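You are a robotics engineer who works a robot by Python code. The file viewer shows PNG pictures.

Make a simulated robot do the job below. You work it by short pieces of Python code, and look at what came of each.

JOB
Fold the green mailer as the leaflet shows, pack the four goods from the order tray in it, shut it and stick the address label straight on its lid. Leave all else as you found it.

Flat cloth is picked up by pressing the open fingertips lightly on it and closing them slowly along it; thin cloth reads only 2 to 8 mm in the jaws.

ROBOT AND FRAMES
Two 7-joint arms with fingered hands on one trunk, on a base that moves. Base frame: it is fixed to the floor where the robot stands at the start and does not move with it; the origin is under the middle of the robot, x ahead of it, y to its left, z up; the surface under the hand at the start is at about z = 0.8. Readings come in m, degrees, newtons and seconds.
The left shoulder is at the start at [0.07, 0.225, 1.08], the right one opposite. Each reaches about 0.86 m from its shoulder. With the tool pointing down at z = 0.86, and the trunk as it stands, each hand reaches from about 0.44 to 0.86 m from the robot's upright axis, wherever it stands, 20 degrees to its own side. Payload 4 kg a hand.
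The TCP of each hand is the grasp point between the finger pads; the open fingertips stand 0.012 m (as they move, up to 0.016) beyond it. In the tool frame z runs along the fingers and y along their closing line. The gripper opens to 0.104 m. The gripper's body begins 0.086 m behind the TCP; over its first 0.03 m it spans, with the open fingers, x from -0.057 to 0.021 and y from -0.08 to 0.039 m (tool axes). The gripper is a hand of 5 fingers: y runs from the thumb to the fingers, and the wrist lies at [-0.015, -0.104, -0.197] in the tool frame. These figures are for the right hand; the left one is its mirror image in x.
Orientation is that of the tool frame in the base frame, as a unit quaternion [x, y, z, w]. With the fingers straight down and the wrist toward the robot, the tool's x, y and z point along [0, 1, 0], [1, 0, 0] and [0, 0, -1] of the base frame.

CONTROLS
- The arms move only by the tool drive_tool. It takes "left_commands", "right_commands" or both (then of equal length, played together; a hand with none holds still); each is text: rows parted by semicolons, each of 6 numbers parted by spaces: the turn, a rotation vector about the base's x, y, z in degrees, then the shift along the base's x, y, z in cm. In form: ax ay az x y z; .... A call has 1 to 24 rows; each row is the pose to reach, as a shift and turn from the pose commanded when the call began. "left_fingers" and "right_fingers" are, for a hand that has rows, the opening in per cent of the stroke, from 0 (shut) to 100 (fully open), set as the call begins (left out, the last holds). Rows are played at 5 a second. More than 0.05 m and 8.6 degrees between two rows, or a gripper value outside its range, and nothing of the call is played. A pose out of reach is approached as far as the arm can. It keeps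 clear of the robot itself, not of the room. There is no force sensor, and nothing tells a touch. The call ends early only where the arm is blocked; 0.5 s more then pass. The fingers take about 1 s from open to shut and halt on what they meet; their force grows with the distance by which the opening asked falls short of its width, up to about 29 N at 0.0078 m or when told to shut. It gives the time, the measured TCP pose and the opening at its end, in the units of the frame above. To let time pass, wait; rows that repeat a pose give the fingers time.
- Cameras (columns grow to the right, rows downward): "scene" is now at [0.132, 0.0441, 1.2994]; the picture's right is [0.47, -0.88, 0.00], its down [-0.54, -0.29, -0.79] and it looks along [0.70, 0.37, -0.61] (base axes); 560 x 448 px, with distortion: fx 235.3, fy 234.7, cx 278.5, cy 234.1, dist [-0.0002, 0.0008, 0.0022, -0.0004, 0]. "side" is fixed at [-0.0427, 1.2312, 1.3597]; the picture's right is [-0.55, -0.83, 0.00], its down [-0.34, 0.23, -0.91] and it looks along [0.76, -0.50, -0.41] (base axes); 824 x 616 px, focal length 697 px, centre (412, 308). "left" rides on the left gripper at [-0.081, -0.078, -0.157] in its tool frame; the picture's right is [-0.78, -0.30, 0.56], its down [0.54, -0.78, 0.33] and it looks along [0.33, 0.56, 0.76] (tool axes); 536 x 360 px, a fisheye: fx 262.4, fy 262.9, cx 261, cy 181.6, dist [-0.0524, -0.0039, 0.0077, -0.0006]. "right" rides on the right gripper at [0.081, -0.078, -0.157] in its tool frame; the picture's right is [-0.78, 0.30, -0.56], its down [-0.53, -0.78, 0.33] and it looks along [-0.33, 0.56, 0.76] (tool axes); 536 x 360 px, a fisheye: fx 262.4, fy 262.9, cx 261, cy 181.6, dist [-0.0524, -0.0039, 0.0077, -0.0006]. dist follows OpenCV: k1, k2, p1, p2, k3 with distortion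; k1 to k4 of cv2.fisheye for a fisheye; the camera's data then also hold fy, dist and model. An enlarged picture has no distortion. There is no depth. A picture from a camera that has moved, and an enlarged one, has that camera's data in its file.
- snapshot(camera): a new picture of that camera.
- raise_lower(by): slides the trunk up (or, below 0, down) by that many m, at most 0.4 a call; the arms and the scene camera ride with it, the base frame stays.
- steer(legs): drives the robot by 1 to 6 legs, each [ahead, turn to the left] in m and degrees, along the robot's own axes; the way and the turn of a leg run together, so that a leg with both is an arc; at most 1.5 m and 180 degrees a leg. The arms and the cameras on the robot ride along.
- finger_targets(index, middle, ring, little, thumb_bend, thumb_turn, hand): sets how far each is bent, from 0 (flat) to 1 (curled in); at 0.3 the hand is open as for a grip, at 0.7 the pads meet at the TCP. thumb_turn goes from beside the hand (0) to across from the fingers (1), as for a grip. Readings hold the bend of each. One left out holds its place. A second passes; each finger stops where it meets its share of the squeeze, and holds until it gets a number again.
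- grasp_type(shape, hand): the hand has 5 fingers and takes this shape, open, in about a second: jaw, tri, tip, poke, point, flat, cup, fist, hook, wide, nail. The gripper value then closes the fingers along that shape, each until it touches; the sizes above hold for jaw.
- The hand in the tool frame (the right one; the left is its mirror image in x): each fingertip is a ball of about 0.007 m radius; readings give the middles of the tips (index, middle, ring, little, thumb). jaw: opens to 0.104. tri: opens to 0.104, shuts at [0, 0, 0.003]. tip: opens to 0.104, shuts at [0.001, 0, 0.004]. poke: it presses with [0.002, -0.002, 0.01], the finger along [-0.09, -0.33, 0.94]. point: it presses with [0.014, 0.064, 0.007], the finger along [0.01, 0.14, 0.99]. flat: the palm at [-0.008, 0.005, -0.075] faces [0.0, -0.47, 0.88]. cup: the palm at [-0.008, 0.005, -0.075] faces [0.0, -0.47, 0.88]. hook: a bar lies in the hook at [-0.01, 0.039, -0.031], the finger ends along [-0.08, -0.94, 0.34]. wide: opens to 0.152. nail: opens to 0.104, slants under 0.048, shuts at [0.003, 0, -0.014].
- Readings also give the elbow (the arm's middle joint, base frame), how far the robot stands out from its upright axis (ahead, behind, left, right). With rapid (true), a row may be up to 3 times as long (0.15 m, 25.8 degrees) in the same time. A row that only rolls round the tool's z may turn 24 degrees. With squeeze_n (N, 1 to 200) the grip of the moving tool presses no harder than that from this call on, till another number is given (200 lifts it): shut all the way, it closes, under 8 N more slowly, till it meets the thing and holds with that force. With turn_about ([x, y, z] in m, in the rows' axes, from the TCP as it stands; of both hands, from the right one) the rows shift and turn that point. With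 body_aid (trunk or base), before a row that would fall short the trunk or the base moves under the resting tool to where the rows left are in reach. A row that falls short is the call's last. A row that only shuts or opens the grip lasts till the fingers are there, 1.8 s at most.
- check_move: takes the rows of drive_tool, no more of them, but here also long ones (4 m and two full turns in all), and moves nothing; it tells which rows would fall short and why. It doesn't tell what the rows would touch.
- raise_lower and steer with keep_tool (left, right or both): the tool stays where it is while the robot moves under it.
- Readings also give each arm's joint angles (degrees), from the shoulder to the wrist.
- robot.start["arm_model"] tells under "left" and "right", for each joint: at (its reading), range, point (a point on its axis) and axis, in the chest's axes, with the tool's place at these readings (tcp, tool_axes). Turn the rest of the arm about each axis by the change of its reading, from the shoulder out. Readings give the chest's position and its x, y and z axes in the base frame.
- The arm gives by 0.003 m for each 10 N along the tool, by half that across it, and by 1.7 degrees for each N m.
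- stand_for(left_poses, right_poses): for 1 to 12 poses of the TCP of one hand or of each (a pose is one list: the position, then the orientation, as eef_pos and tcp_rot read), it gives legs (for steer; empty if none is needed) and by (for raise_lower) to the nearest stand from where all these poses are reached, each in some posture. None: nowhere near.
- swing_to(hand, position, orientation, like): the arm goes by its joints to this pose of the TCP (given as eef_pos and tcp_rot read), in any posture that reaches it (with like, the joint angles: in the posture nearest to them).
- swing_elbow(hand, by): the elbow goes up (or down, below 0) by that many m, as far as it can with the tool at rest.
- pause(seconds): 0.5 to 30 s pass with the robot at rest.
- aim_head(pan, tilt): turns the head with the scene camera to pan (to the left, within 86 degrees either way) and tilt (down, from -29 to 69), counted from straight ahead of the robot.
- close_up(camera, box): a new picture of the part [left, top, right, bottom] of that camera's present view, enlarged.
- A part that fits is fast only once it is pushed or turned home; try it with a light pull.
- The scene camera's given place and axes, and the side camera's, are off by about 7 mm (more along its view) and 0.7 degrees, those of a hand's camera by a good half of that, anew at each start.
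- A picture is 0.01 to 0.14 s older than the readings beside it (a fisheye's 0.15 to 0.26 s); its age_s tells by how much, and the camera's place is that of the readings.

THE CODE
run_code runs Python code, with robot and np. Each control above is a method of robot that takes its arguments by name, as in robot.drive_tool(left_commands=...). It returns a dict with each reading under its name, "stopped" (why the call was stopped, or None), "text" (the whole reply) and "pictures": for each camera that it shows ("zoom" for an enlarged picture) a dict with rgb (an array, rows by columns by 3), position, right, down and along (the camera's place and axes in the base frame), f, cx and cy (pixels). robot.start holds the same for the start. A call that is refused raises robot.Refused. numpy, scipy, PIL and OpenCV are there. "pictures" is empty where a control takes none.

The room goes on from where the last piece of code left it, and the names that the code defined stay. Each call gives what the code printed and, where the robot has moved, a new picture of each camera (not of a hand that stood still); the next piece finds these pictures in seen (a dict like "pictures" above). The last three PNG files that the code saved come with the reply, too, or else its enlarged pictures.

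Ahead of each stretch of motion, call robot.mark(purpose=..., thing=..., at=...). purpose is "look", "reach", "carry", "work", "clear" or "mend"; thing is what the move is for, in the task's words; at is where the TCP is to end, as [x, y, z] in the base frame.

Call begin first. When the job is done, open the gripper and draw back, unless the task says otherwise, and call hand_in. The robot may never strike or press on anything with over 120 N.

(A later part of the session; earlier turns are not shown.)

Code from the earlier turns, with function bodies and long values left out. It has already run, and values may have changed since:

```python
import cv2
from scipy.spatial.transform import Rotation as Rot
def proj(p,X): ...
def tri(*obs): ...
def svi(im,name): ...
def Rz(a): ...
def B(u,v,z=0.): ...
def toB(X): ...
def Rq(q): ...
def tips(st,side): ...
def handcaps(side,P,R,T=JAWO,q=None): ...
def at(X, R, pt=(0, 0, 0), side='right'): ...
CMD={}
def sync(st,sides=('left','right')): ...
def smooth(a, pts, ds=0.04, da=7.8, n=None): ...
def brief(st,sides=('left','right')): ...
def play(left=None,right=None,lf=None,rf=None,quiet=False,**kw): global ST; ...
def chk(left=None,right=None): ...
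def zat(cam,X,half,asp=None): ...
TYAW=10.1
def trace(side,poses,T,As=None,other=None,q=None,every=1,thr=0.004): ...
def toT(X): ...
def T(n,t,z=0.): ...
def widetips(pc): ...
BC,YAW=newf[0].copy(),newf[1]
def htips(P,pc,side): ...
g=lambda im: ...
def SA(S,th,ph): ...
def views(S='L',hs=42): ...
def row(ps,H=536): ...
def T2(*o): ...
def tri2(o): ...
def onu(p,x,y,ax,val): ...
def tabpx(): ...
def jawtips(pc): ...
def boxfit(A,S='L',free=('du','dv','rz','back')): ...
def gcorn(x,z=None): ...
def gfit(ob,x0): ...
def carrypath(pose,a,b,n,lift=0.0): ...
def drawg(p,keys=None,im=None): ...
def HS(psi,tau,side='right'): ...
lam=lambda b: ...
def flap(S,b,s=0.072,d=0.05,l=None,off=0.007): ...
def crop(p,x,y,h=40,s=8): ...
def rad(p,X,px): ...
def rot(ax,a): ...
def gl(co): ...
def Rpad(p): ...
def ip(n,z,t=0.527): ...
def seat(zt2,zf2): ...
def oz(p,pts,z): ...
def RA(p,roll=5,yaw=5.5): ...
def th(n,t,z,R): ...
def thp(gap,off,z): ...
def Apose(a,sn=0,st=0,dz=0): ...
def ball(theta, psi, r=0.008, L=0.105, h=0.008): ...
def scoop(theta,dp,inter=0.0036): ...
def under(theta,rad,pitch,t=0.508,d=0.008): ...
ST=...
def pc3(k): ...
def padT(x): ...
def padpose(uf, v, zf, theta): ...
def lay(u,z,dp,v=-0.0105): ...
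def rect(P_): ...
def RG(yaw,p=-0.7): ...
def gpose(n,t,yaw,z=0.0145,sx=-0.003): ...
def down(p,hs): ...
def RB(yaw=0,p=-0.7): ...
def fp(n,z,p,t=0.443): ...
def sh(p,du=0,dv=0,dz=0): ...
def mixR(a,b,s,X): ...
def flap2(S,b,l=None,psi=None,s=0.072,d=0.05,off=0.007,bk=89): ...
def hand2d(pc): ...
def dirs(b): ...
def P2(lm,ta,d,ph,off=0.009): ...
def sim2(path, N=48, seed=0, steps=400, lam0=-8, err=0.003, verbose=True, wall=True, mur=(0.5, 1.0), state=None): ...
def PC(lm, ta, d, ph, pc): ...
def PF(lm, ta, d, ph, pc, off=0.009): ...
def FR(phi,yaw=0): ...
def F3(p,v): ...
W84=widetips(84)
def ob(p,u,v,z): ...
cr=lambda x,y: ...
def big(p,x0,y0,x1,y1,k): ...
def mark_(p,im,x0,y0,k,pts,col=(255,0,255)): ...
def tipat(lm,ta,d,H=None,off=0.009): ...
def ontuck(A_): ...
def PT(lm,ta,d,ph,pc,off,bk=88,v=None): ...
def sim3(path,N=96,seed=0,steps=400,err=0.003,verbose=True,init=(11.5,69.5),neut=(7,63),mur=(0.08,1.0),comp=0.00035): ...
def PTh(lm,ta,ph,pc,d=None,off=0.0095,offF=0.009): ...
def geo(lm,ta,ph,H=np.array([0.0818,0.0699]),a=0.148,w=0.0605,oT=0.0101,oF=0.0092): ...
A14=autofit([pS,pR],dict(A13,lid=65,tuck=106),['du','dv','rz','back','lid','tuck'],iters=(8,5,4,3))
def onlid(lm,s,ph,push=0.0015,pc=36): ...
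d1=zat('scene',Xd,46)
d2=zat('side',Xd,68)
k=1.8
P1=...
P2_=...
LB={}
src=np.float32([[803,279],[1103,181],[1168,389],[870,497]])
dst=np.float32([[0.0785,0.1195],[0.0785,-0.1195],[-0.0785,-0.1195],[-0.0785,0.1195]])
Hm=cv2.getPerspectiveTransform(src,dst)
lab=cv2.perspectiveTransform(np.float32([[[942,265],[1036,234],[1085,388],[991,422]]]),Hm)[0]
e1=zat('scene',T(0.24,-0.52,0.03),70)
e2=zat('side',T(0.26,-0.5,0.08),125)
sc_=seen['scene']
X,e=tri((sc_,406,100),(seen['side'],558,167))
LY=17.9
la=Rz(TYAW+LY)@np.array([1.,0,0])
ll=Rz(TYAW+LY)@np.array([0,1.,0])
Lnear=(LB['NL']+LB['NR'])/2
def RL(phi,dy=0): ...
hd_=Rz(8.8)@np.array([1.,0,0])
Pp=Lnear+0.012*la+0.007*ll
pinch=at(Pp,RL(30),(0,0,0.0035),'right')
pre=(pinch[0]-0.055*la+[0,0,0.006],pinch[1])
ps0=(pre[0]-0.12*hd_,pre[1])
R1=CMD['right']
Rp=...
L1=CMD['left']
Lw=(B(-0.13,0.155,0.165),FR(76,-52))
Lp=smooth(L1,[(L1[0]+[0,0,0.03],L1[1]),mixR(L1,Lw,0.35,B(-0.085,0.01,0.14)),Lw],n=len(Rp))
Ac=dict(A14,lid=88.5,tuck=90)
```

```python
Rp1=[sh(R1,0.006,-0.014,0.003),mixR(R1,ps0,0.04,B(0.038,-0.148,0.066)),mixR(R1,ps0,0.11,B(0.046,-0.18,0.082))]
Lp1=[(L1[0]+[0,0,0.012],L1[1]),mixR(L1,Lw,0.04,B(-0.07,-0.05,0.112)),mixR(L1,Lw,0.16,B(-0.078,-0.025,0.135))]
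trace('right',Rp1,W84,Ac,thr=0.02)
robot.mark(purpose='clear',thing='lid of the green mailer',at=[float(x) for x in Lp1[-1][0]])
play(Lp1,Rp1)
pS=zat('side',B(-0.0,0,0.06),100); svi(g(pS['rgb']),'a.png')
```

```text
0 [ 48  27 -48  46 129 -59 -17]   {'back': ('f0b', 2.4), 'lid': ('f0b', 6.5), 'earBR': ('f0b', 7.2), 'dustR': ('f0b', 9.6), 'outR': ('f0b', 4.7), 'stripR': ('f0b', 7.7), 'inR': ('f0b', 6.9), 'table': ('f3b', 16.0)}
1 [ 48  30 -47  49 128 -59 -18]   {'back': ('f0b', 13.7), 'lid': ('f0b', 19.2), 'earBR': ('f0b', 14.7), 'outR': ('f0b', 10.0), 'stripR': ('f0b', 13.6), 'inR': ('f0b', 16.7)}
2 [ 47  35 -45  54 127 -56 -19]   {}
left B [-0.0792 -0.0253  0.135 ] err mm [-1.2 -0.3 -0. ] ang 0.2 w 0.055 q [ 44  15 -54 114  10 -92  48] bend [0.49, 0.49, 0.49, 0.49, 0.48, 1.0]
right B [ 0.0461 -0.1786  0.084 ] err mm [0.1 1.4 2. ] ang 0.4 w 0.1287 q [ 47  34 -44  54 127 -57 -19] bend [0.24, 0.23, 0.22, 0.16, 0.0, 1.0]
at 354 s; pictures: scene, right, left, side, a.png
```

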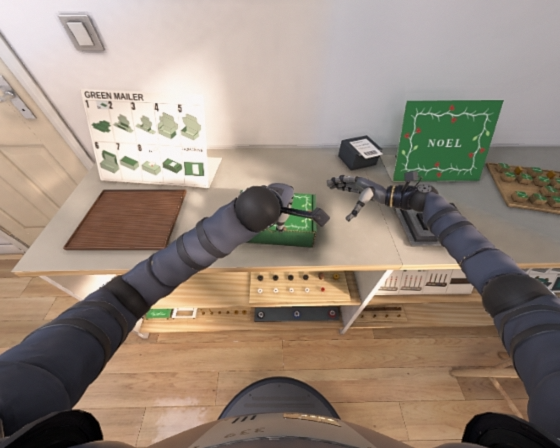

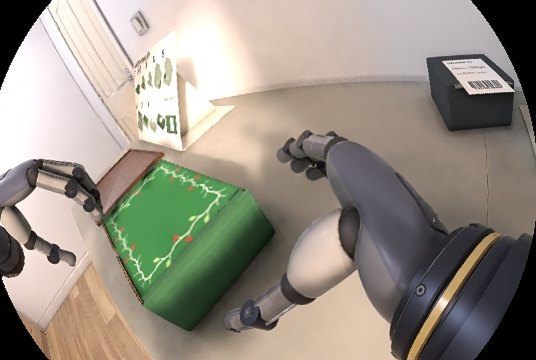

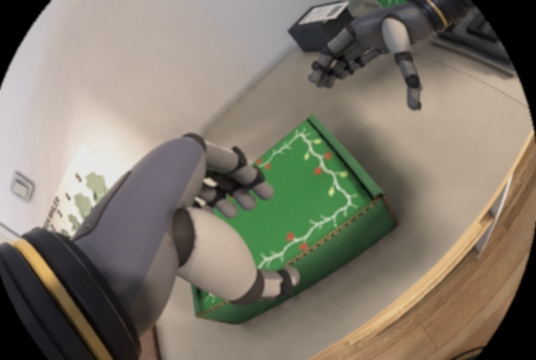

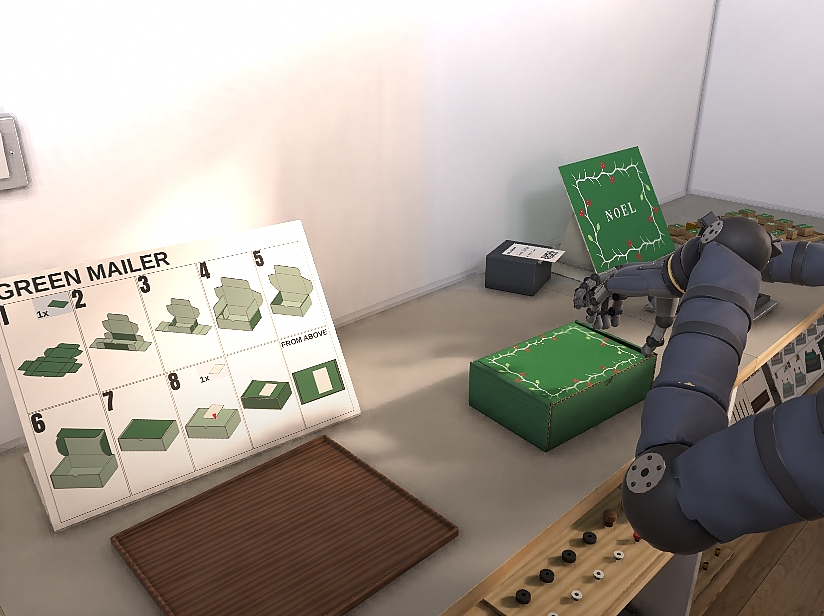

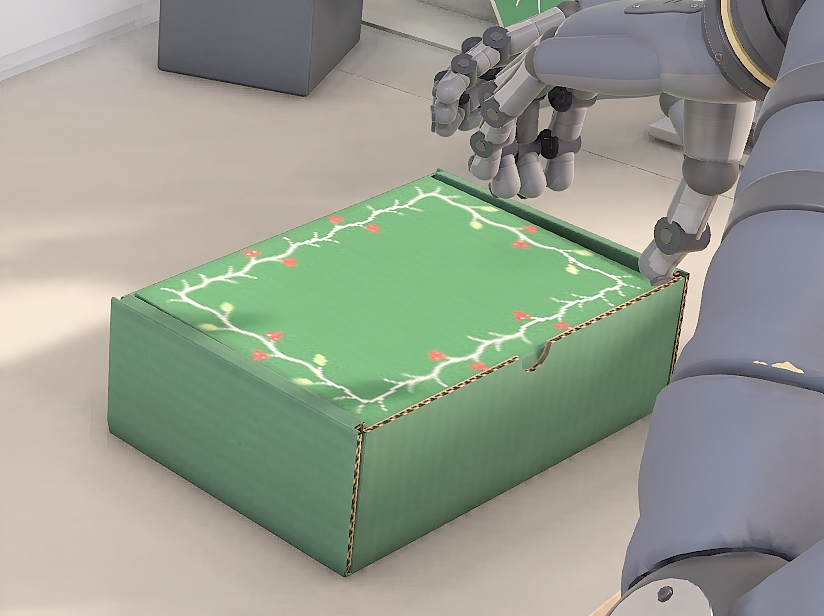

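```python
R2=CMD['right']; L2=CMD['left']
Rp=smooth(R2,[mixR(R1,ps0,0.45,B(0.075,-0.25,0.11)),mixR(R1,ps0,0.8,B(0.125,-0.325,0.105)),ps0])
Lp=smooth(L2,[Lw],n=len(Rp))
print(len(Rp), ST['stands out'], ST['robot x, y, heading'])
trace('right',Rp,W84,Ac,thr=0.02,every=2)
robot.mark(purpose='reach',thing='address label',at=[float(x) for x in pre[0]])
play(Lp,Rp,rf=20)
ST=robot.steer(legs=[[0.12,0]]); sync(ST); print(ST['stopped'],ST['robot x, y, heading'],ST['chest position']); brief(ST)
print(toT(CMD['right'][0]),toT(pre[0]))
```

```text
11 [0.74, 0.27, 0.364, 0.478] [-0.0173, 0.4194, 8.6]
0 [ 45  38 -43  59 125 -52 -21]   {}
2 [ 42  42 -39  67 122 -42 -26]   {}
4 [ 37  44 -34  71 120 -33 -36]   {}
6 [ 33  42 -26  70 120 -28 -52]   {}
8 [ 28  34 -13  66 122 -28 -75]   {}
10 [  27   24    2   58  126  -35 -104]   {'table': ('thb', 14.8)}
left B [-0.1313  0.1558  0.1634] err mm [-1.3  0.8 -1.6] ang 0.4 w 0.055 q [ 37  58 -34 118  83 -58 -14] bend [0.49, 0.49, 0.49, 0.49, 0.48, 1.0]
right B [ 0.1394 -0.3593  0.0799] err mm [-0.6  0.8 -0.8] ang 0.4 w 0.0309 q [  27   24    3   58  125  -35 -104] bend [0.58, 0.58, 0.58, 0.58, 0.58, 1.0]
None [0.1027, 0.4365, 8.8] [0.1028, 0.4355, 1.1802]
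left B [-0.0105  0.1639  0.1649] err mm [0. 0. 0.] ang 0.0 w 0.055 q [ 37  58 -34 118  82 -58 -14] bend [0.49, 0.49, 0.49, 0.49, 0.48, 1.0]
right B [ 0.2578 -0.3523  0.08  ] err mm [0. 0. 0.] ang 0.0 w 0.0309 q [  27   24    3   58  125  -35 -104] bend [0.58, 0.58, 0.58, 0.58, 0.58, 1.0]
[ 0.3708 -0.3759  0.08  ] [ 0.3728 -0.3755  0.0807]
at 358 s; pictures: scene, right, left, side
```

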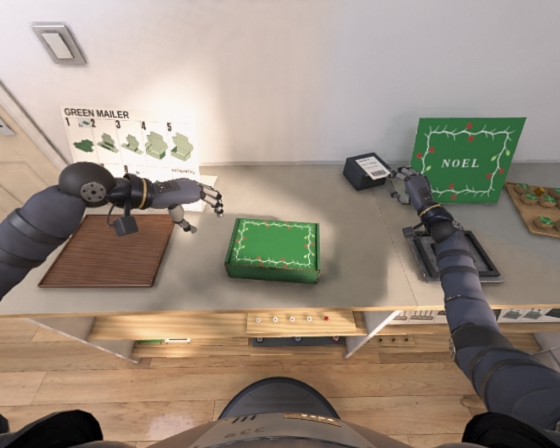

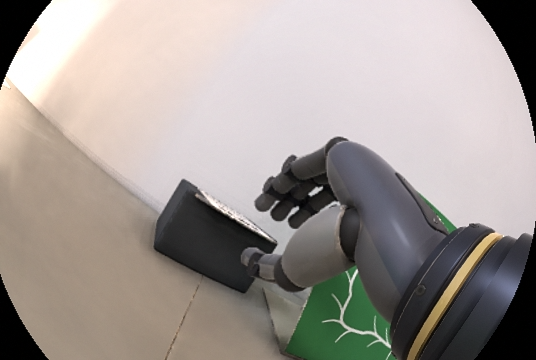

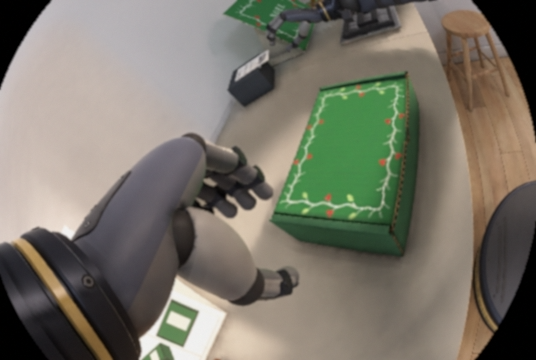

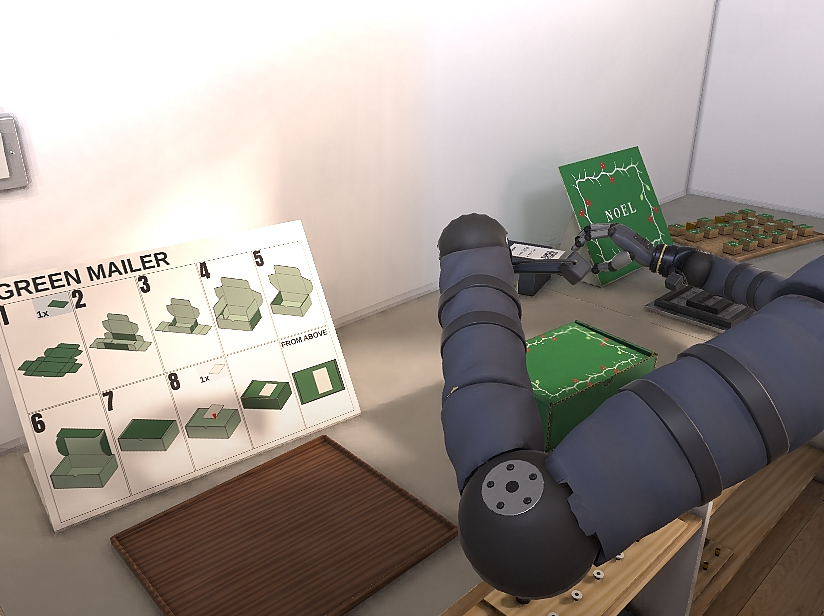

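```python
qr=robot.close_up(camera='right',box=[170,160,320,290])['pictures']['zoom']
qs=zat('scene',T(0.41,-0.36,0.075),42); qd=zat('side',T(0.41,-0.36,0.075),62)
pts=[LB[k] for k in ('FL','FR','NR','NL')]; tp=list(tips(ST,'right'))
def ov(p,k):
    im=cv2.resize(g(p['rgb']),None,fx=k,fy=k,interpolation=cv2.INTER_CUBIC)
    return mark_(p,mark_(p,im,0,0,k,pts),0,0,k,tp,(255,0,0))
svi(ov(qr,1.8),'a.png'); svi(ov(qs,1.8),'b.png'); svi(ov(qd,1.3),'c.png')
print(toT(qr['position']))
```

```text
[ 0.1811 -0.3506  0.0922]
at 358 s; pictures: a.png, b.png, c.png
```

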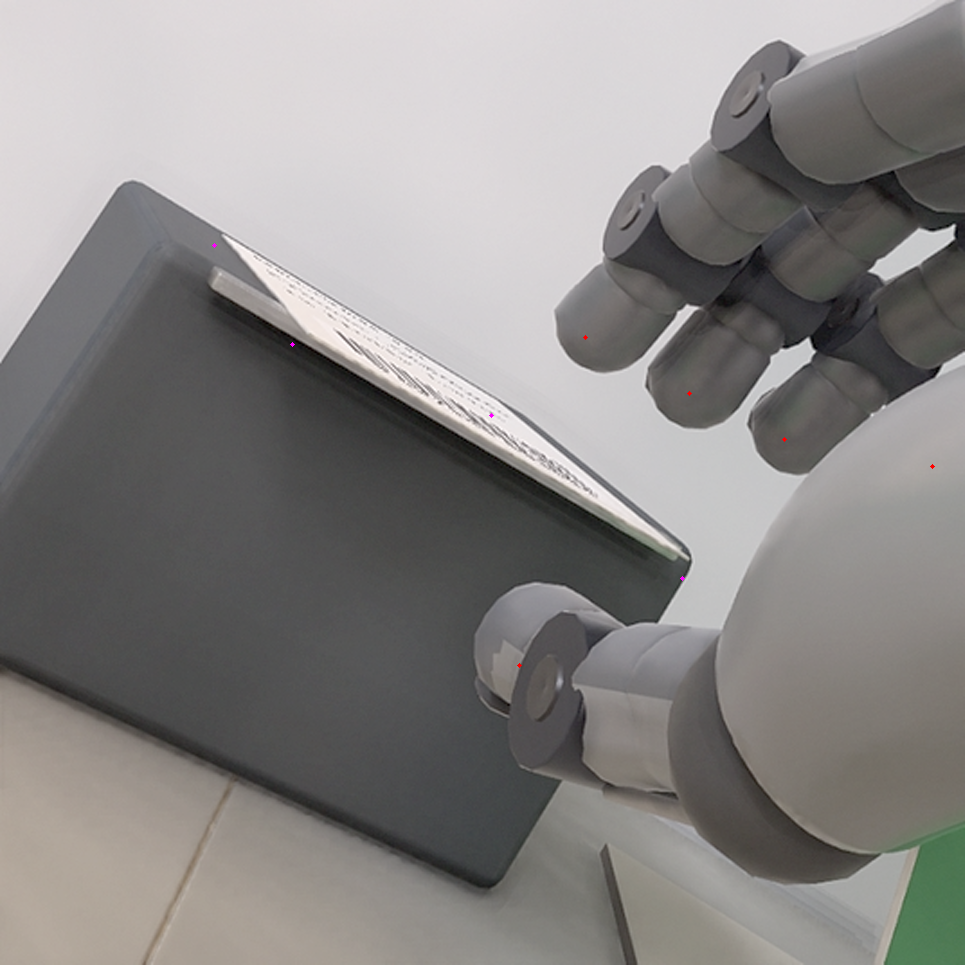

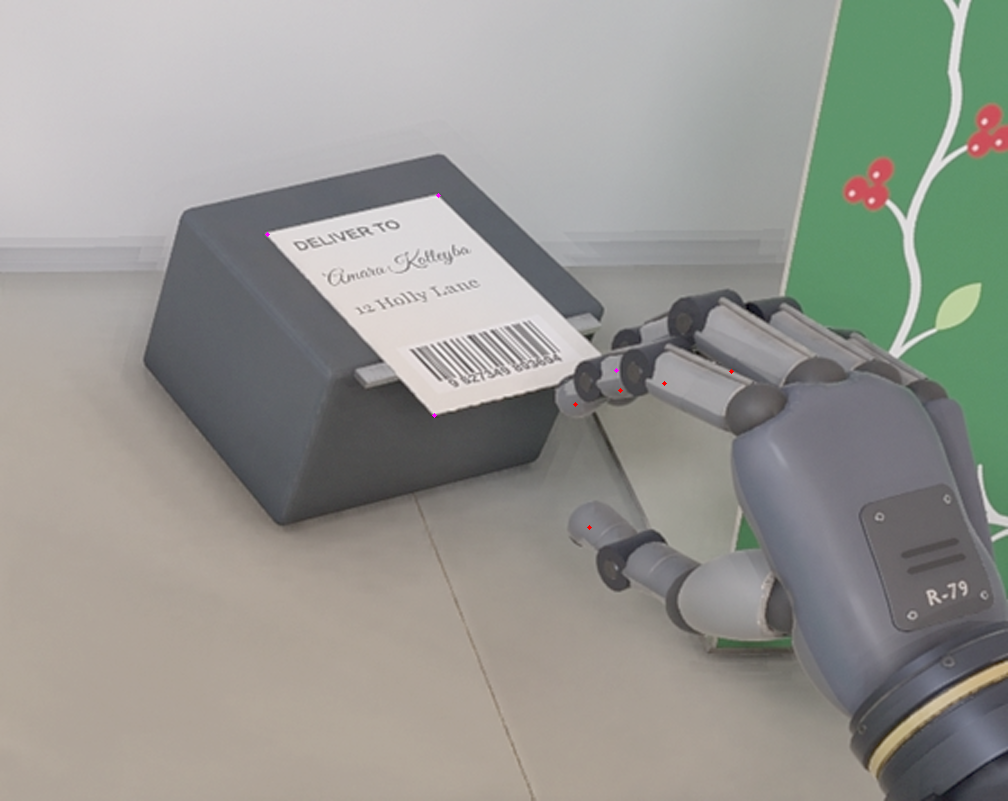

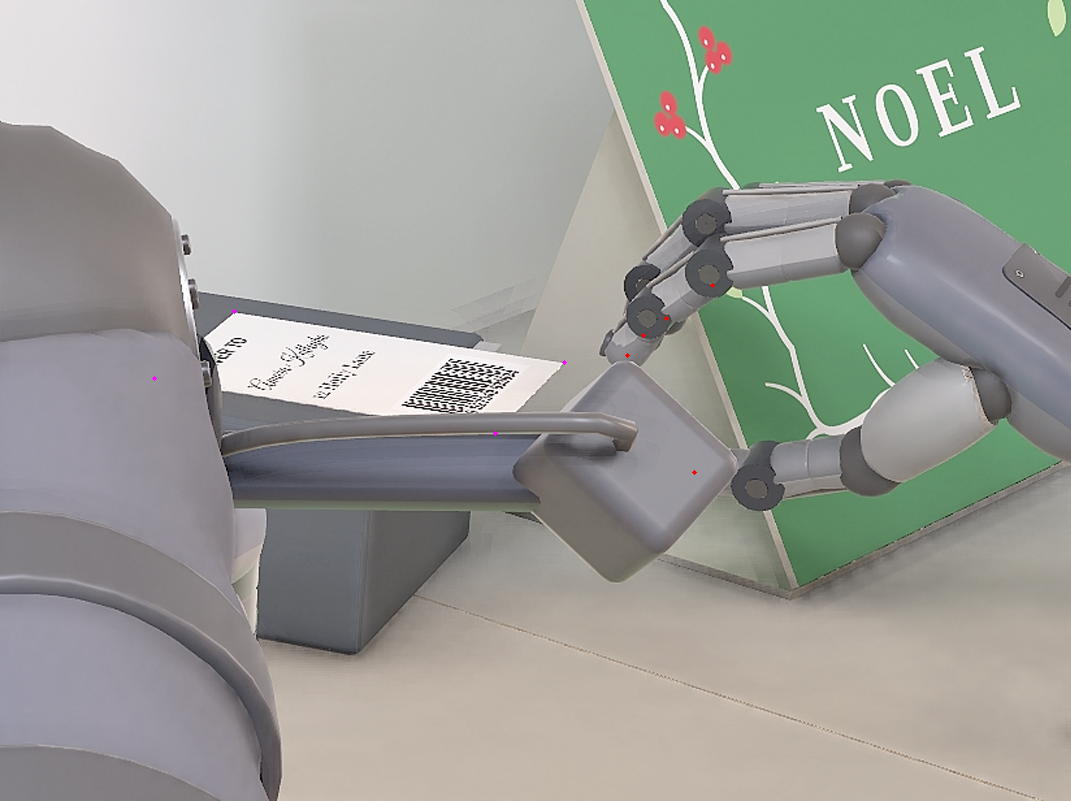

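```python
Pp=Lnear+0.0135*la+0.007*ll+[0,0,0.0007]
pinch=at(Pp,RL(30),(0,0,0.0035),'right')
Rp=[(pinch[0]-0.028*la+[0,0,0.002],pinch[1]),(pinch[0]-0.008*la,pinch[1]),pinch]
chk(None,Rp)
robot.mark(purpose='reach',thing='address label',at=[float(x) for x in pinch[0]])
play(None,Rp)
play(None,[pinch],rf=0)
qr=robot.close_up(camera='right',box=[150,140,330,290])['pictures']['zoom']
qs=zat('scene',T(0.44,-0.35,0.075),42); qd=zat('side',T(0.44,-0.35,0.075),62)
tp=list(tips(ST,'right'))
svi(ov(qr,1.6),'a.png'); svi(ov(qs,1.6),'b.png'); svi(ov(qd,1.2),'c.png'); print(ST['right_fingertips'])
```

```text
every row is in reach
right fingertips at the last pose, as now bent (base frame): [[0.939, 0.235, 0.896], [0.947, 0.22, 0.897], [0.952, 0.204, 0.899], [0.95, 0.187, 0.906], [0.921, 0.218, 0.857]]
right B [ 0.3129 -0.3294  0.0748] err mm [ 1.2  0.1 -0.6] ang 0.1 w 0.0309 q [  41   18    4   37  124  -40 -114] bend [0.58, 0.58, 0.58, 0.58, 0.58, 1.0]
right B [ 0.3144 -0.3278  0.077 ] err mm [2.8 1.6 1.6] ang 0.4 w 0.0017 q [  41   18    5   37  124  -40 -114] bend [0.7, 0.71, 0.71, 0.72, 0.68, 1.0]
[[0.0072, 0.004, 0.0044], [-0.0111, 0.0039, 0.0033], [-0.0272, 0.0019, 0.0013], [-0.0416, 0.0015, -0.0119], [0.0016, -0.008, 0.0022]]
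at 361 s; pictures: scene, right, side, a.png, b.png, c.png
```

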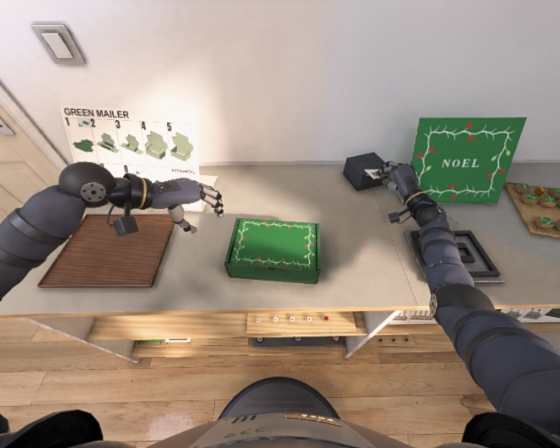

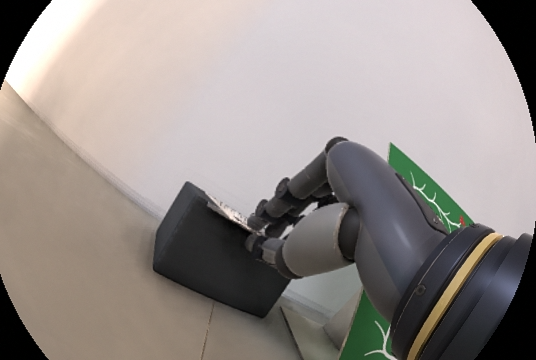

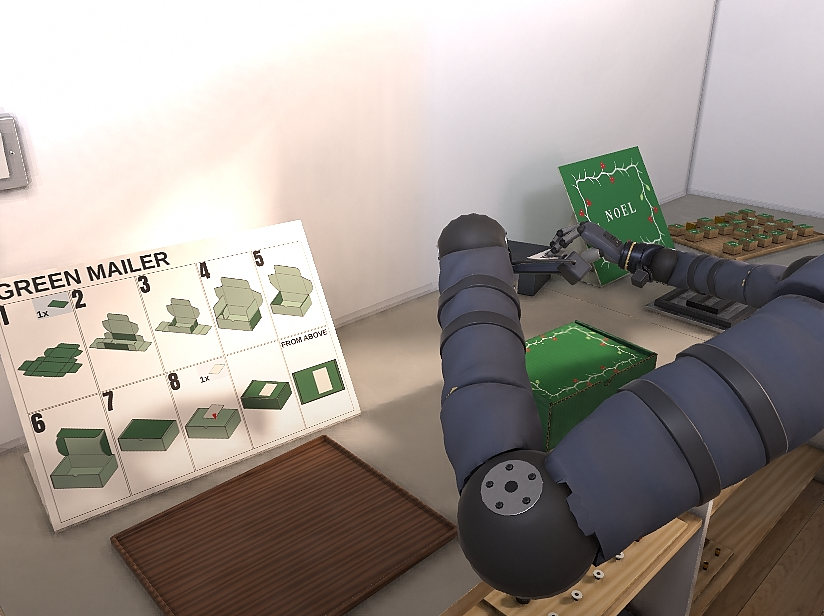

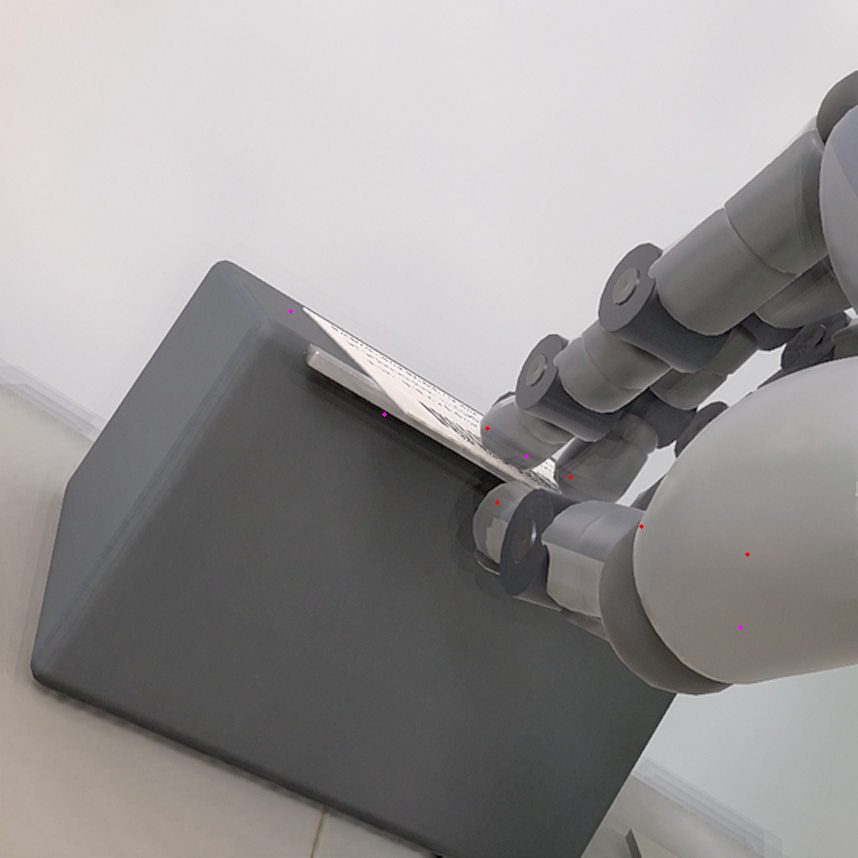

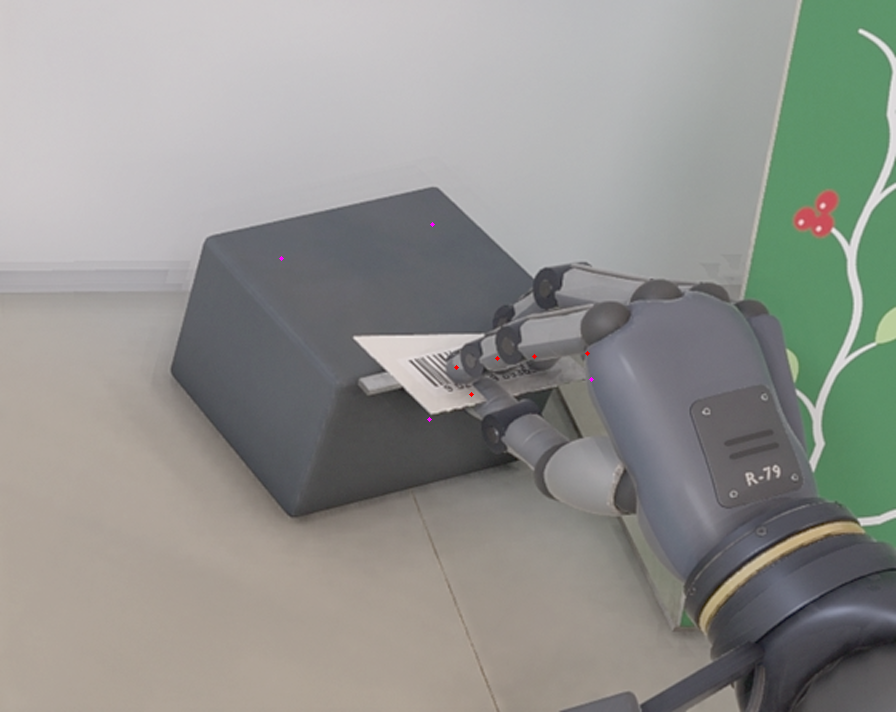

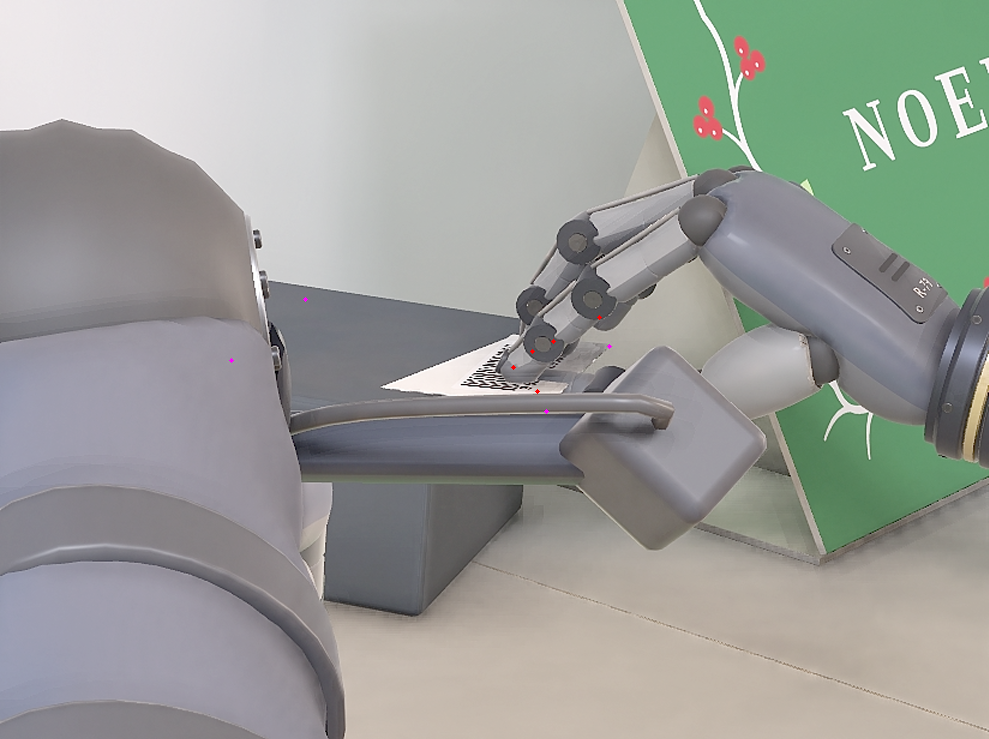

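```python
Rp=[at(Pp+[0,0,dz]-db*la,RL(ph),(0,0,0.0035),'right') for dz,db,ph in [(0.007,0.002,27),(0.02,0.008,24),(0.04,0.02,22),(0.06,0.04,20)]]
chk(None,Rp)
robot.mark(purpose='carry',thing='address label',at=[float(x) for x in Rp[-1][0]])
play(None,Rp)
Xc=CMD['right'][0]+0.04*la
qr=robot.close_up(camera='right',box=[130,120,350,300])['pictures']['zoom']
qs=zat('scene',Xc,50); qd=zat('side',Xc,70)
tp=list(tips(ST,'right'))
svi(ov(qr,1.6),'a.png'); svi(ov(qs,1.6),'b.png'); svi(ov(qd,1.2),'c.png'); print(ST['right_fingertips'])
```

```text
every row is in reach
right fingertips at the last pose, as now bent (base frame): [[0.894, 0.212, 0.941], [0.902, 0.196, 0.941], [0.907, 0.181, 0.94], [0.904, 0.162, 0.944], [0.892, 0.204, 0.93]]
right B [ 0.2761 -0.3447  0.1352] err mm [1.4 0.5 0.3] ang 0.1 w 0.0 q [  31   20    8   56  130  -40 -111] bend [0.7, 0.72, 0.72, 0.72, 0.68, 1.0]
[[0.0052, 0.0045, 0.004], [-0.0102, 0.0023, 0.003], [-0.0268, -0.0017, -0.0011], [-0.0416, 0.0015, -0.0119], [0.0006, -0.0047, 0.0012]]
at 363 s; pictures: scene, right, side, a.png, b.png, c.png
```

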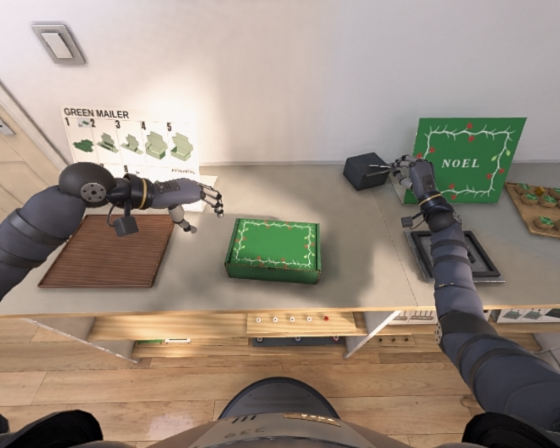

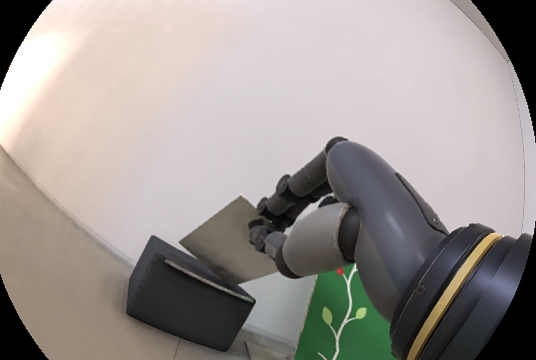

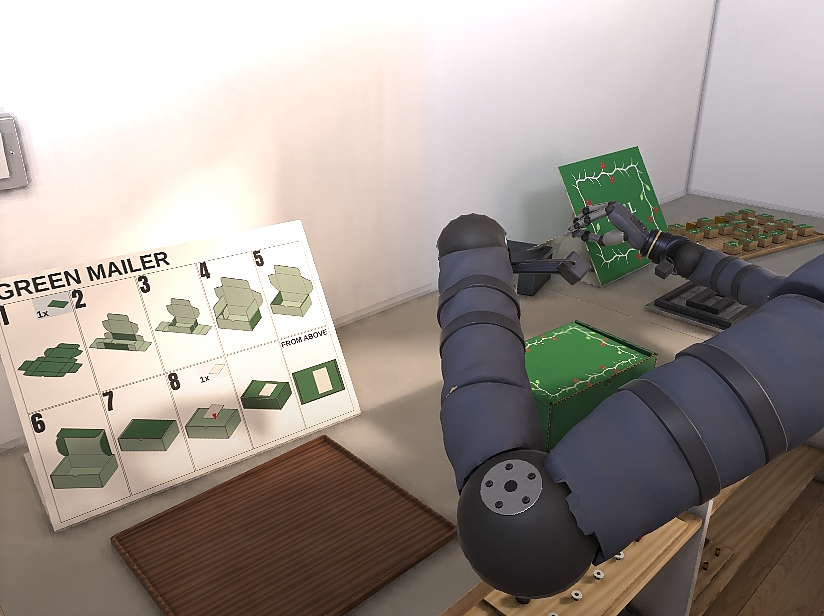

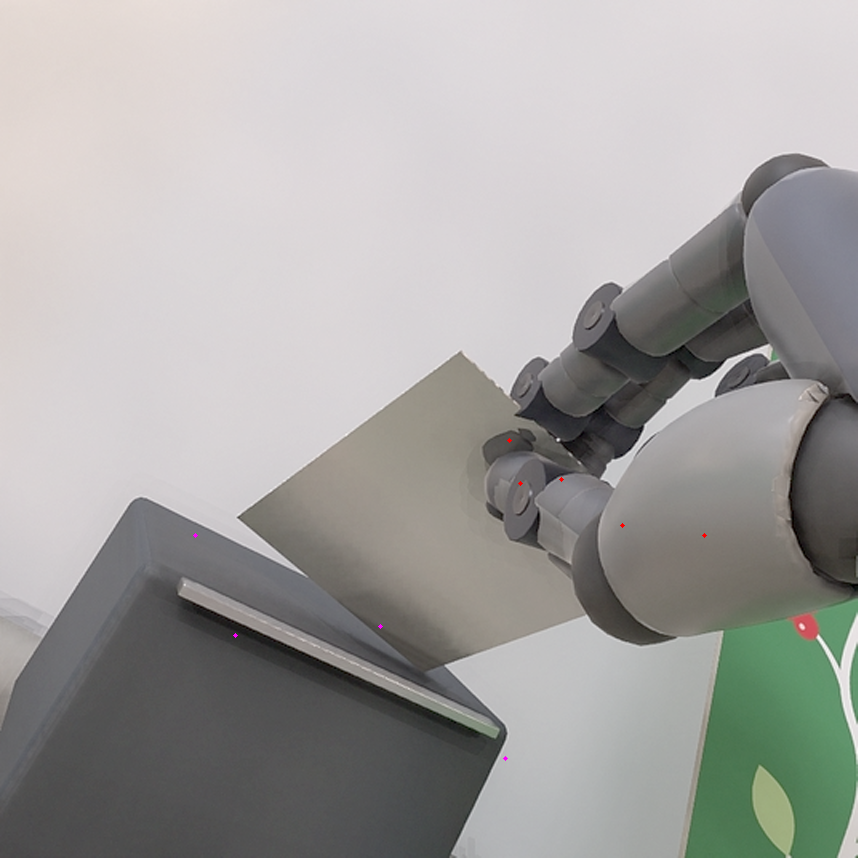

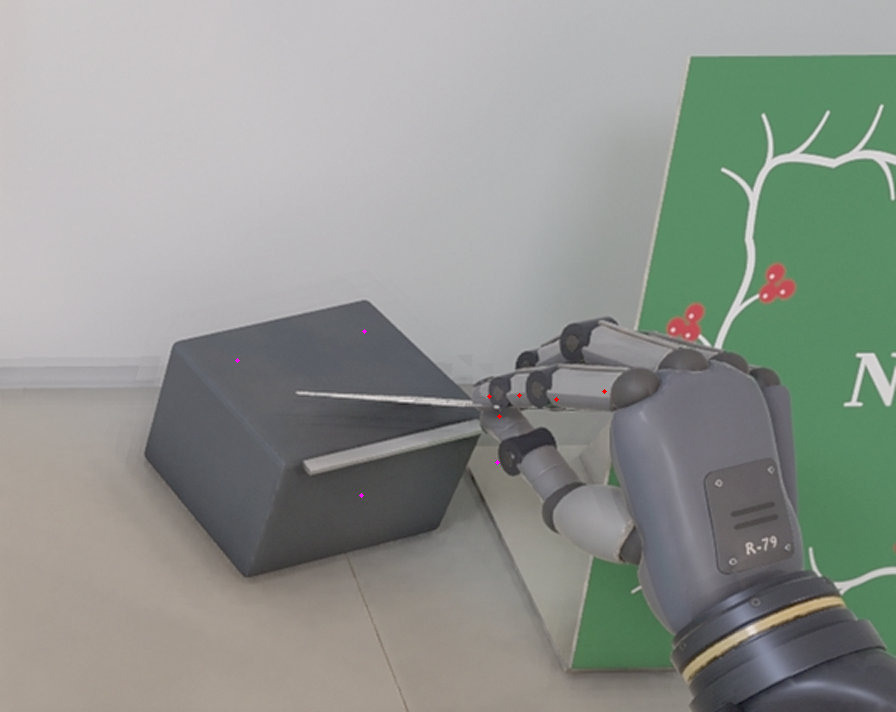

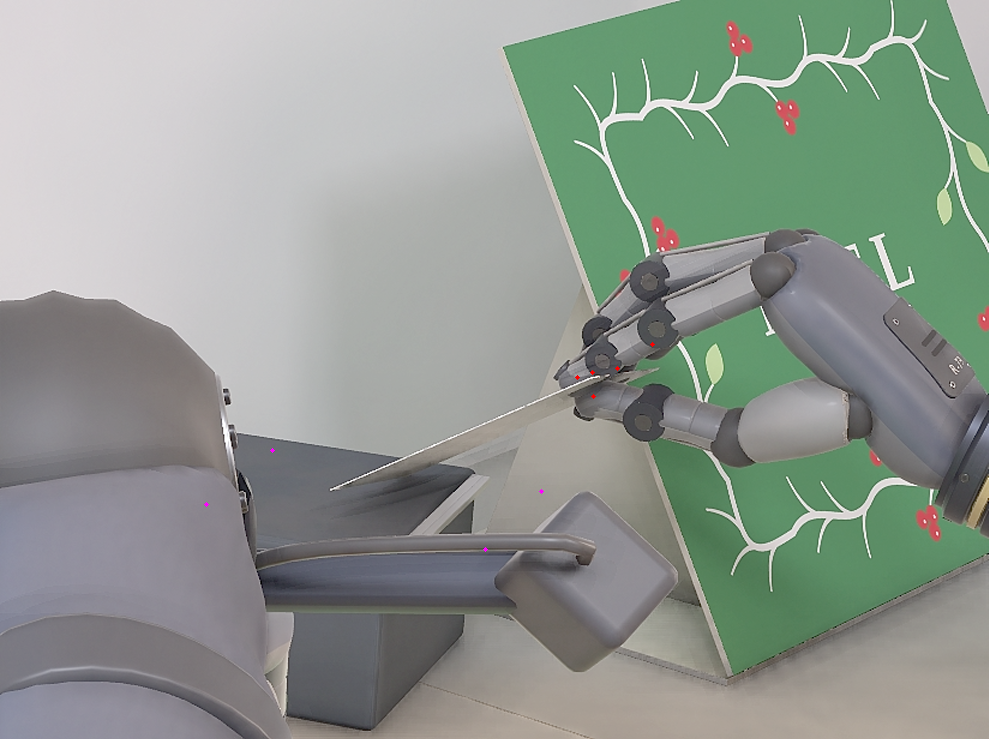

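```python
from scipy.optimize import least_squares
LC={'NL':np.array([0,0.038,0]),'NR':np.array([0,-0.038,0]),'FL':np.array([0.115,0.038,0]),'FR':np.array([0.115,-0.038,0])}
def pj(p,X): return np.array(proj(p,X)).ravel()[:2]
def fitlabel(pts,edges,R_init,X_init):
    def res(x):
        Rr=R_init@Rot.from_rotvec(x[3:]).as_matrix(); X=X_init+x[:3]; out=[]
        for p,nm,uv,wt in pts:
            P=X+Rr@LC[nm]; sc=np.linalg.norm(P-p['position'])/p['f']*1000
            out+=list((pj(p,P)-uv)*sc*wt)
        for p,(a_,b_),uv,wt in edges:
            P=X+Rr@LC[a_]; a2=pj(p,P); b2=pj(p,X+Rr@LC[b_]); t=(b2-a2)/np.linalg.norm(b2-a2); sc=np.linalg.norm(P-p['position'])/p['f']*1000
            e=np.array(uv)-a2; out.append((t[0]*e[1]-t[1]*e[0])*sc*wt)
        return np.array(out)
    s=least_squares(res,np.zeros(6),x_scale=[.01]*3+[.1]*3); print('res mm',s.fun.round(1))
    return X_init+s.x[:3],R_init@Rot.from_rotvec(s.x[3:]).as_matrix()
def un(u,v,k): return np.array([(u+0.5)/k-0.5,(v+0.5)/k-0.5])
Ri=Rz(TYAW+LY)@Rot.from_euler('y',30,degrees=True).as_matrix(); Xi=CMD['right'][0]-0.01*la
pts_=[(qr,'NL',un(462,351,1.6),1),(qr,'FL',un(238,517,1.6),1),(qr,'FR',un(428,669,1.6),1),(qd,'FL',un(331,490,1.2),0.6),(qd,'NL',un(600,377,1.2),0.6),(qs,'FL',un(298,393,1.6),0.6)]
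ed_=[(qr,('FR','NR'),un(583,616,1.6),1),(qr,('NL','NR'),un(516,402,1.6),1),(qd,('FR','NR'),un(655,370,1.2),0.4)]
Xl,Rl=fitlabel(pts_,ed_,Ri,Xi)
def report(Xl,Rl,side='right'):
    Pt=np.array(ST[side+'_eef_pos']); Rt=Rq(ST[side+'_tcp_rot'])
    print('yaw,pitch,roll (B)',Rot.from_matrix(Rz(-YAW)@Rl).as_euler('ZYX',degrees=True).round(1))
    for k_ in LC: print(k_,'T',toT(Xl+Rl@LC[k_]).round(4),'B',toB(Xl+Rl@LC[k_]).round(4))
    print('tips in label frame',np.array([Rl.T@(x-Xl) for x in tips(ST,side)]).round(4).tolist())
    return Rt.T@(Xl-Pt),Rt.T@Rl
lt,lR=report(Xl,Rl); print(lt,lR.round(3))
```

```text
res mm [-0.  -0.1 -0.8  0.   0.3 -0.1  0.3 -0.7 -0.5  0.5 -0.  -0.2 -0.6  0.4  0.6]
yaw,pitch,roll (B) [24.6 30.1 11.6]
NL T [ 0.3716 -0.3442  0.1464] B [ 0.2556 -0.3207  0.1464]
NR T [ 0.3889 -0.417   0.1332] B [ 0.2796 -0.3915  0.1332]
FL T [ 0.4655 -0.3113  0.0888] B [ 0.3461 -0.2793  0.0888]
FR T [ 0.4829 -0.3841  0.0755] B [ 0.3701 -0.3501  0.0755]
tips in label frame [[0.0163, 0.0131, 0.0049], [0.0154, -0.0024, 0.0055], [0.0117, -0.0195, 0.0041], [0.0001, -0.0336, 0.0081], [0.0151, 0.0068, -0.0036]]
[-0.0071  0.0001 -0.0131] [[ 0.023  0.982 -0.19 ]
 [-0.175  0.191  0.966]
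 [ 0.984  0.011  0.176]]
at 363 s; pictures: none, as the robot has not moved
```

```python
qb=zat('scene',B(0.008,0.004,0.06),60); svi(cv2.resize(g(qb['rgb']),None,fx=2,fy=2,interpolation=cv2.INTER_CUBIC),'a.png')
qb2=zat('side',B(0.008,-0.03,0.06),85); svi(g(qb2['rgb']),'b.png')
ql=robot.close_up(camera='left',box=[250,50,450,270])['pictures']['zoom']; svi(cv2.resize(g(ql['rgb']),None,fx=1.6,fy=1.6,interpolation=cv2.INTER_CUBIC),'c.png'); print(ql['rgb'].shape)
```

```text
(536, 536, 3)
at 363 s; pictures: a.png, b.png, c.png
```

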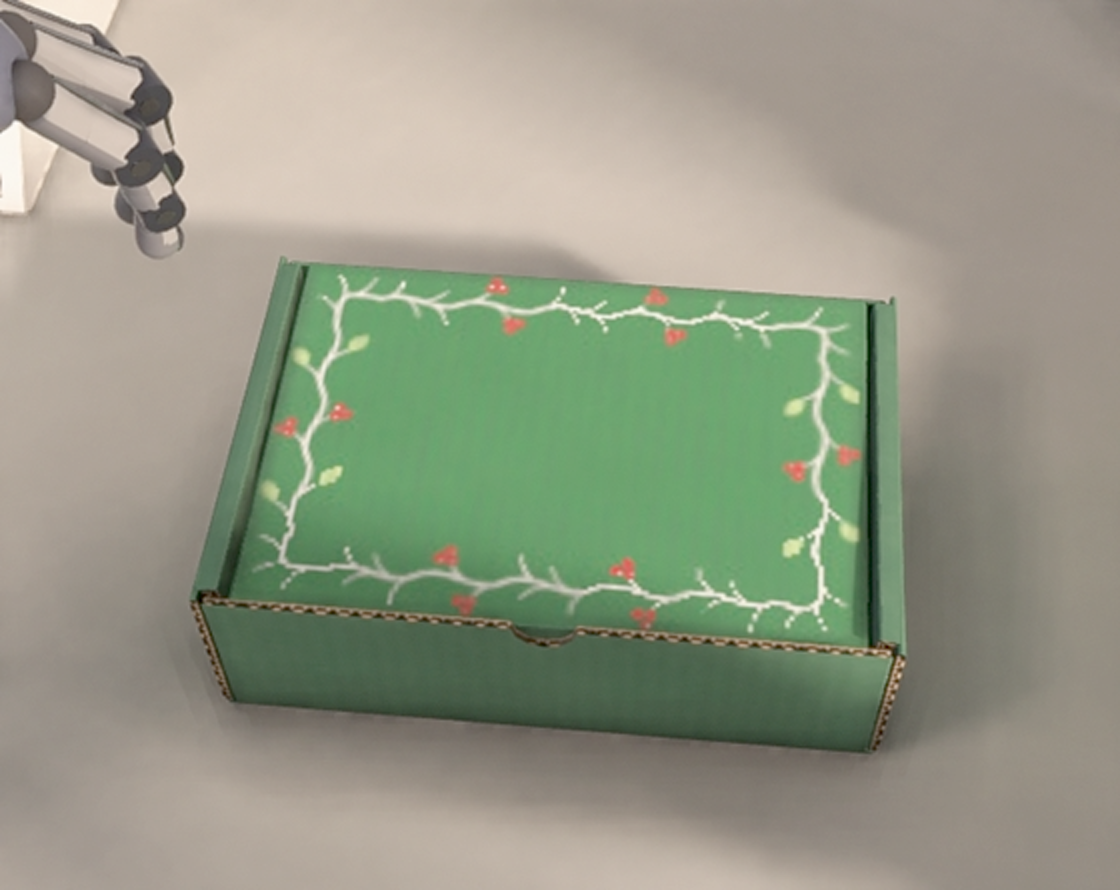

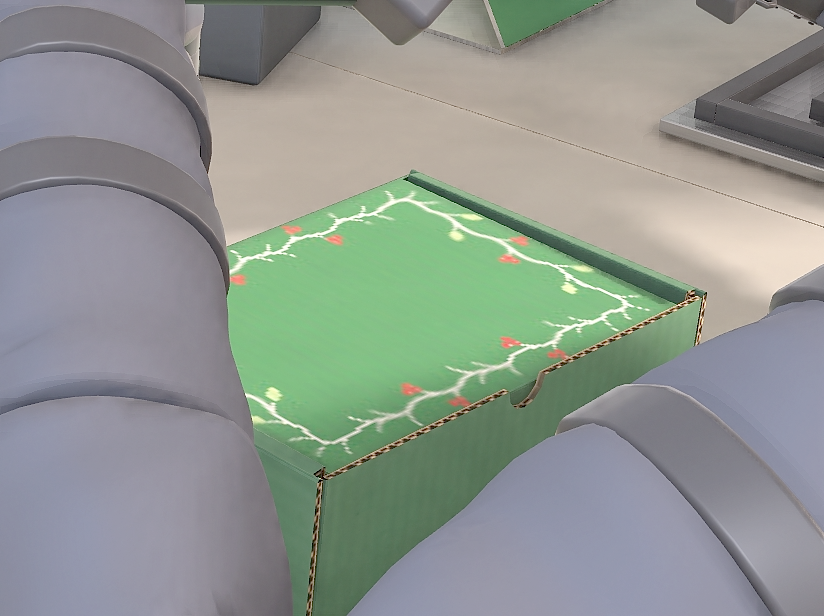

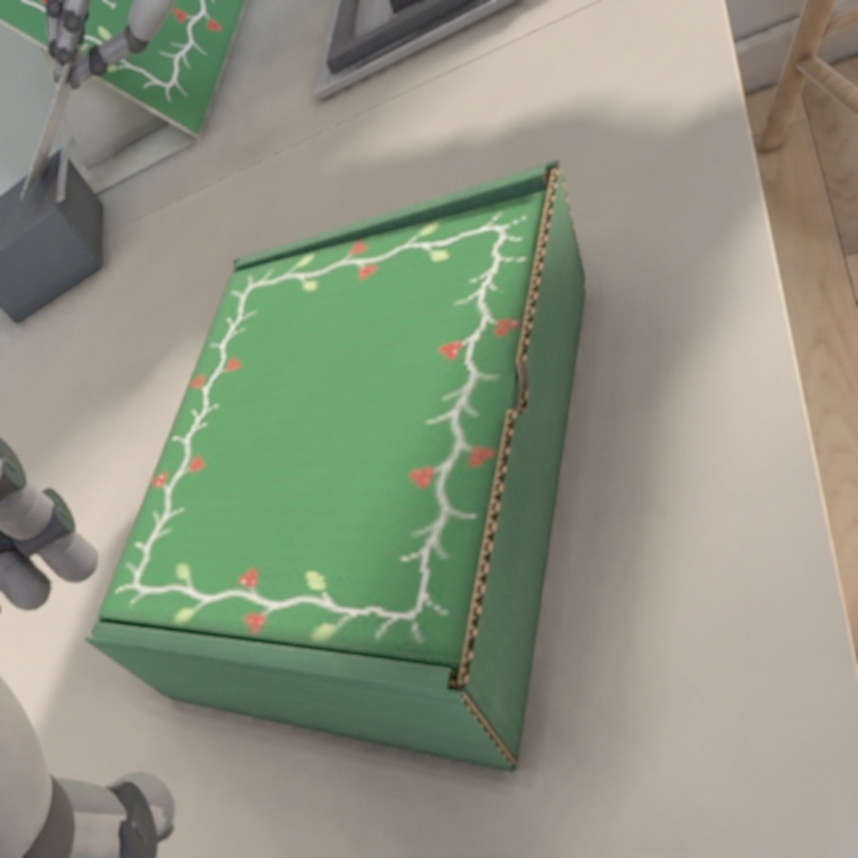

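```python
obs={ 'cFL':[(qb,un(193,600,2)),(qb2,(319,481)),(ql,un(462,692,1.6))],
      'cFR':[(qb,un(906,657,2)),(qb2,(707,292)),(ql,un(558,162,1.6))],
      'cBR':[(qb,un(893,298,2)),(qb2,(412,170)),(ql,un(235,261,1.6))],
      'cBL':[(qb,un(281,258,2)),(ql,un(86,640,1.6))],
      'bFLi':[(qb,un(446,556,2)),(qb2,(411,389)),(ql,un(421,477,1.6))],
      'bFRi':[(qb,un(623,568,2)),(qb2,(511,343)),(ql,un(451,350,1.6))],
      'bBRi':[(qb,un(675,337,2)),(qb2,(335,241)),(ql,un(233,365,1.6))],
      'bBLi':[(qb,un(513,325,2)),(qb2,(239,280)),(ql,un(196,465,1.6))],
      'bRi':[(qb,un(795,470,2)),(qb2,(509,259)),(ql,un(366,271,1.6))],
      'bLi':[(qb,un(341,412,2)),(ql,un(248,578,1.6))]}
BX={}
for nm,o_ in obs.items():
    X,e=tri(*[(p,uv[0],uv[1]) for p,uv in o_]); BX[nm]=X; print(nm,toB(X).round(4),e.round(4),'scene only',ob(qb,*o_[0][1],0.074 if nm[0]=='c' else 0.071))
c4=np.array([toB(BX[k]) for k in ('cFL','cFR','cBR','cBL')]); print('centre',c4.mean(0).round(4))
for a_,b_ in [('cFR','cFL'),('cBR','cBL'),('cFL','cBL'),('cFR','cBR'),('bRi','bLi')]:
    dd=toB(BX[b_])-toB(BX[a_]); print(a_,b_,np.linalg.norm(dd).round(4),np.degrees(np.arctan2(dd[1],dd[0])).round(2))
```

```text
cFL [-0.0737  0.1231  0.0733] [0.0026 0.0018 0.0039] scene only [-0.0715  0.122   0.074 ]
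cFR [-0.077  -0.115   0.0725] [0.0026 0.002  0.0043] scene only [-0.0753 -0.1163  0.074 ]
cBR [ 0.0788 -0.1166  0.072 ] [0.0026 0.0023 0.0048] scene only [ 0.0805 -0.1168  0.074 ]
cBL [0.0834 0.1214 0.069 ] [0.0032 0.0032] scene only [0.0832 0.1209 0.074 ]
bFLi [-0.0483  0.0409  0.0702] [0.0026 0.0013 0.0037] scene only [-0.046   0.0398  0.071 ]
bFRi [-0.0492 -0.0203  0.0701] [0.0031 0.0011 0.0041] scene only [-0.0462 -0.0213  0.071 ]
bBRi [ 0.0542 -0.0341  0.0712] [0.0023 0.0018 0.0041] scene only [ 0.0573 -0.0343  0.071 ]
bBLi [0.0547 0.0274 0.0719] [0.0025 0.0015 0.004 ] scene only [0.0586 0.0274 0.071 ]
bRi [-0.004  -0.0791  0.0712] [0.0026 0.0017 0.004 ] scene only [-0.0008 -0.0799  0.071 ]
bLi [0.0095 0.086  0.07  ] [0.0031 0.0031] scene only [0.0127 0.086  0.071 ]
centre [0.0029 0.0032 0.0717]
cFR cFL 0.2381 89.21
cBR cBL 0.2381 88.89
cFL cBL 0.1572 -0.59
cFR cBR 0.1558 -0.6
bRi bLi 0.1657 85.33
at 363 s; pictures: none, as the robot has not moved
```

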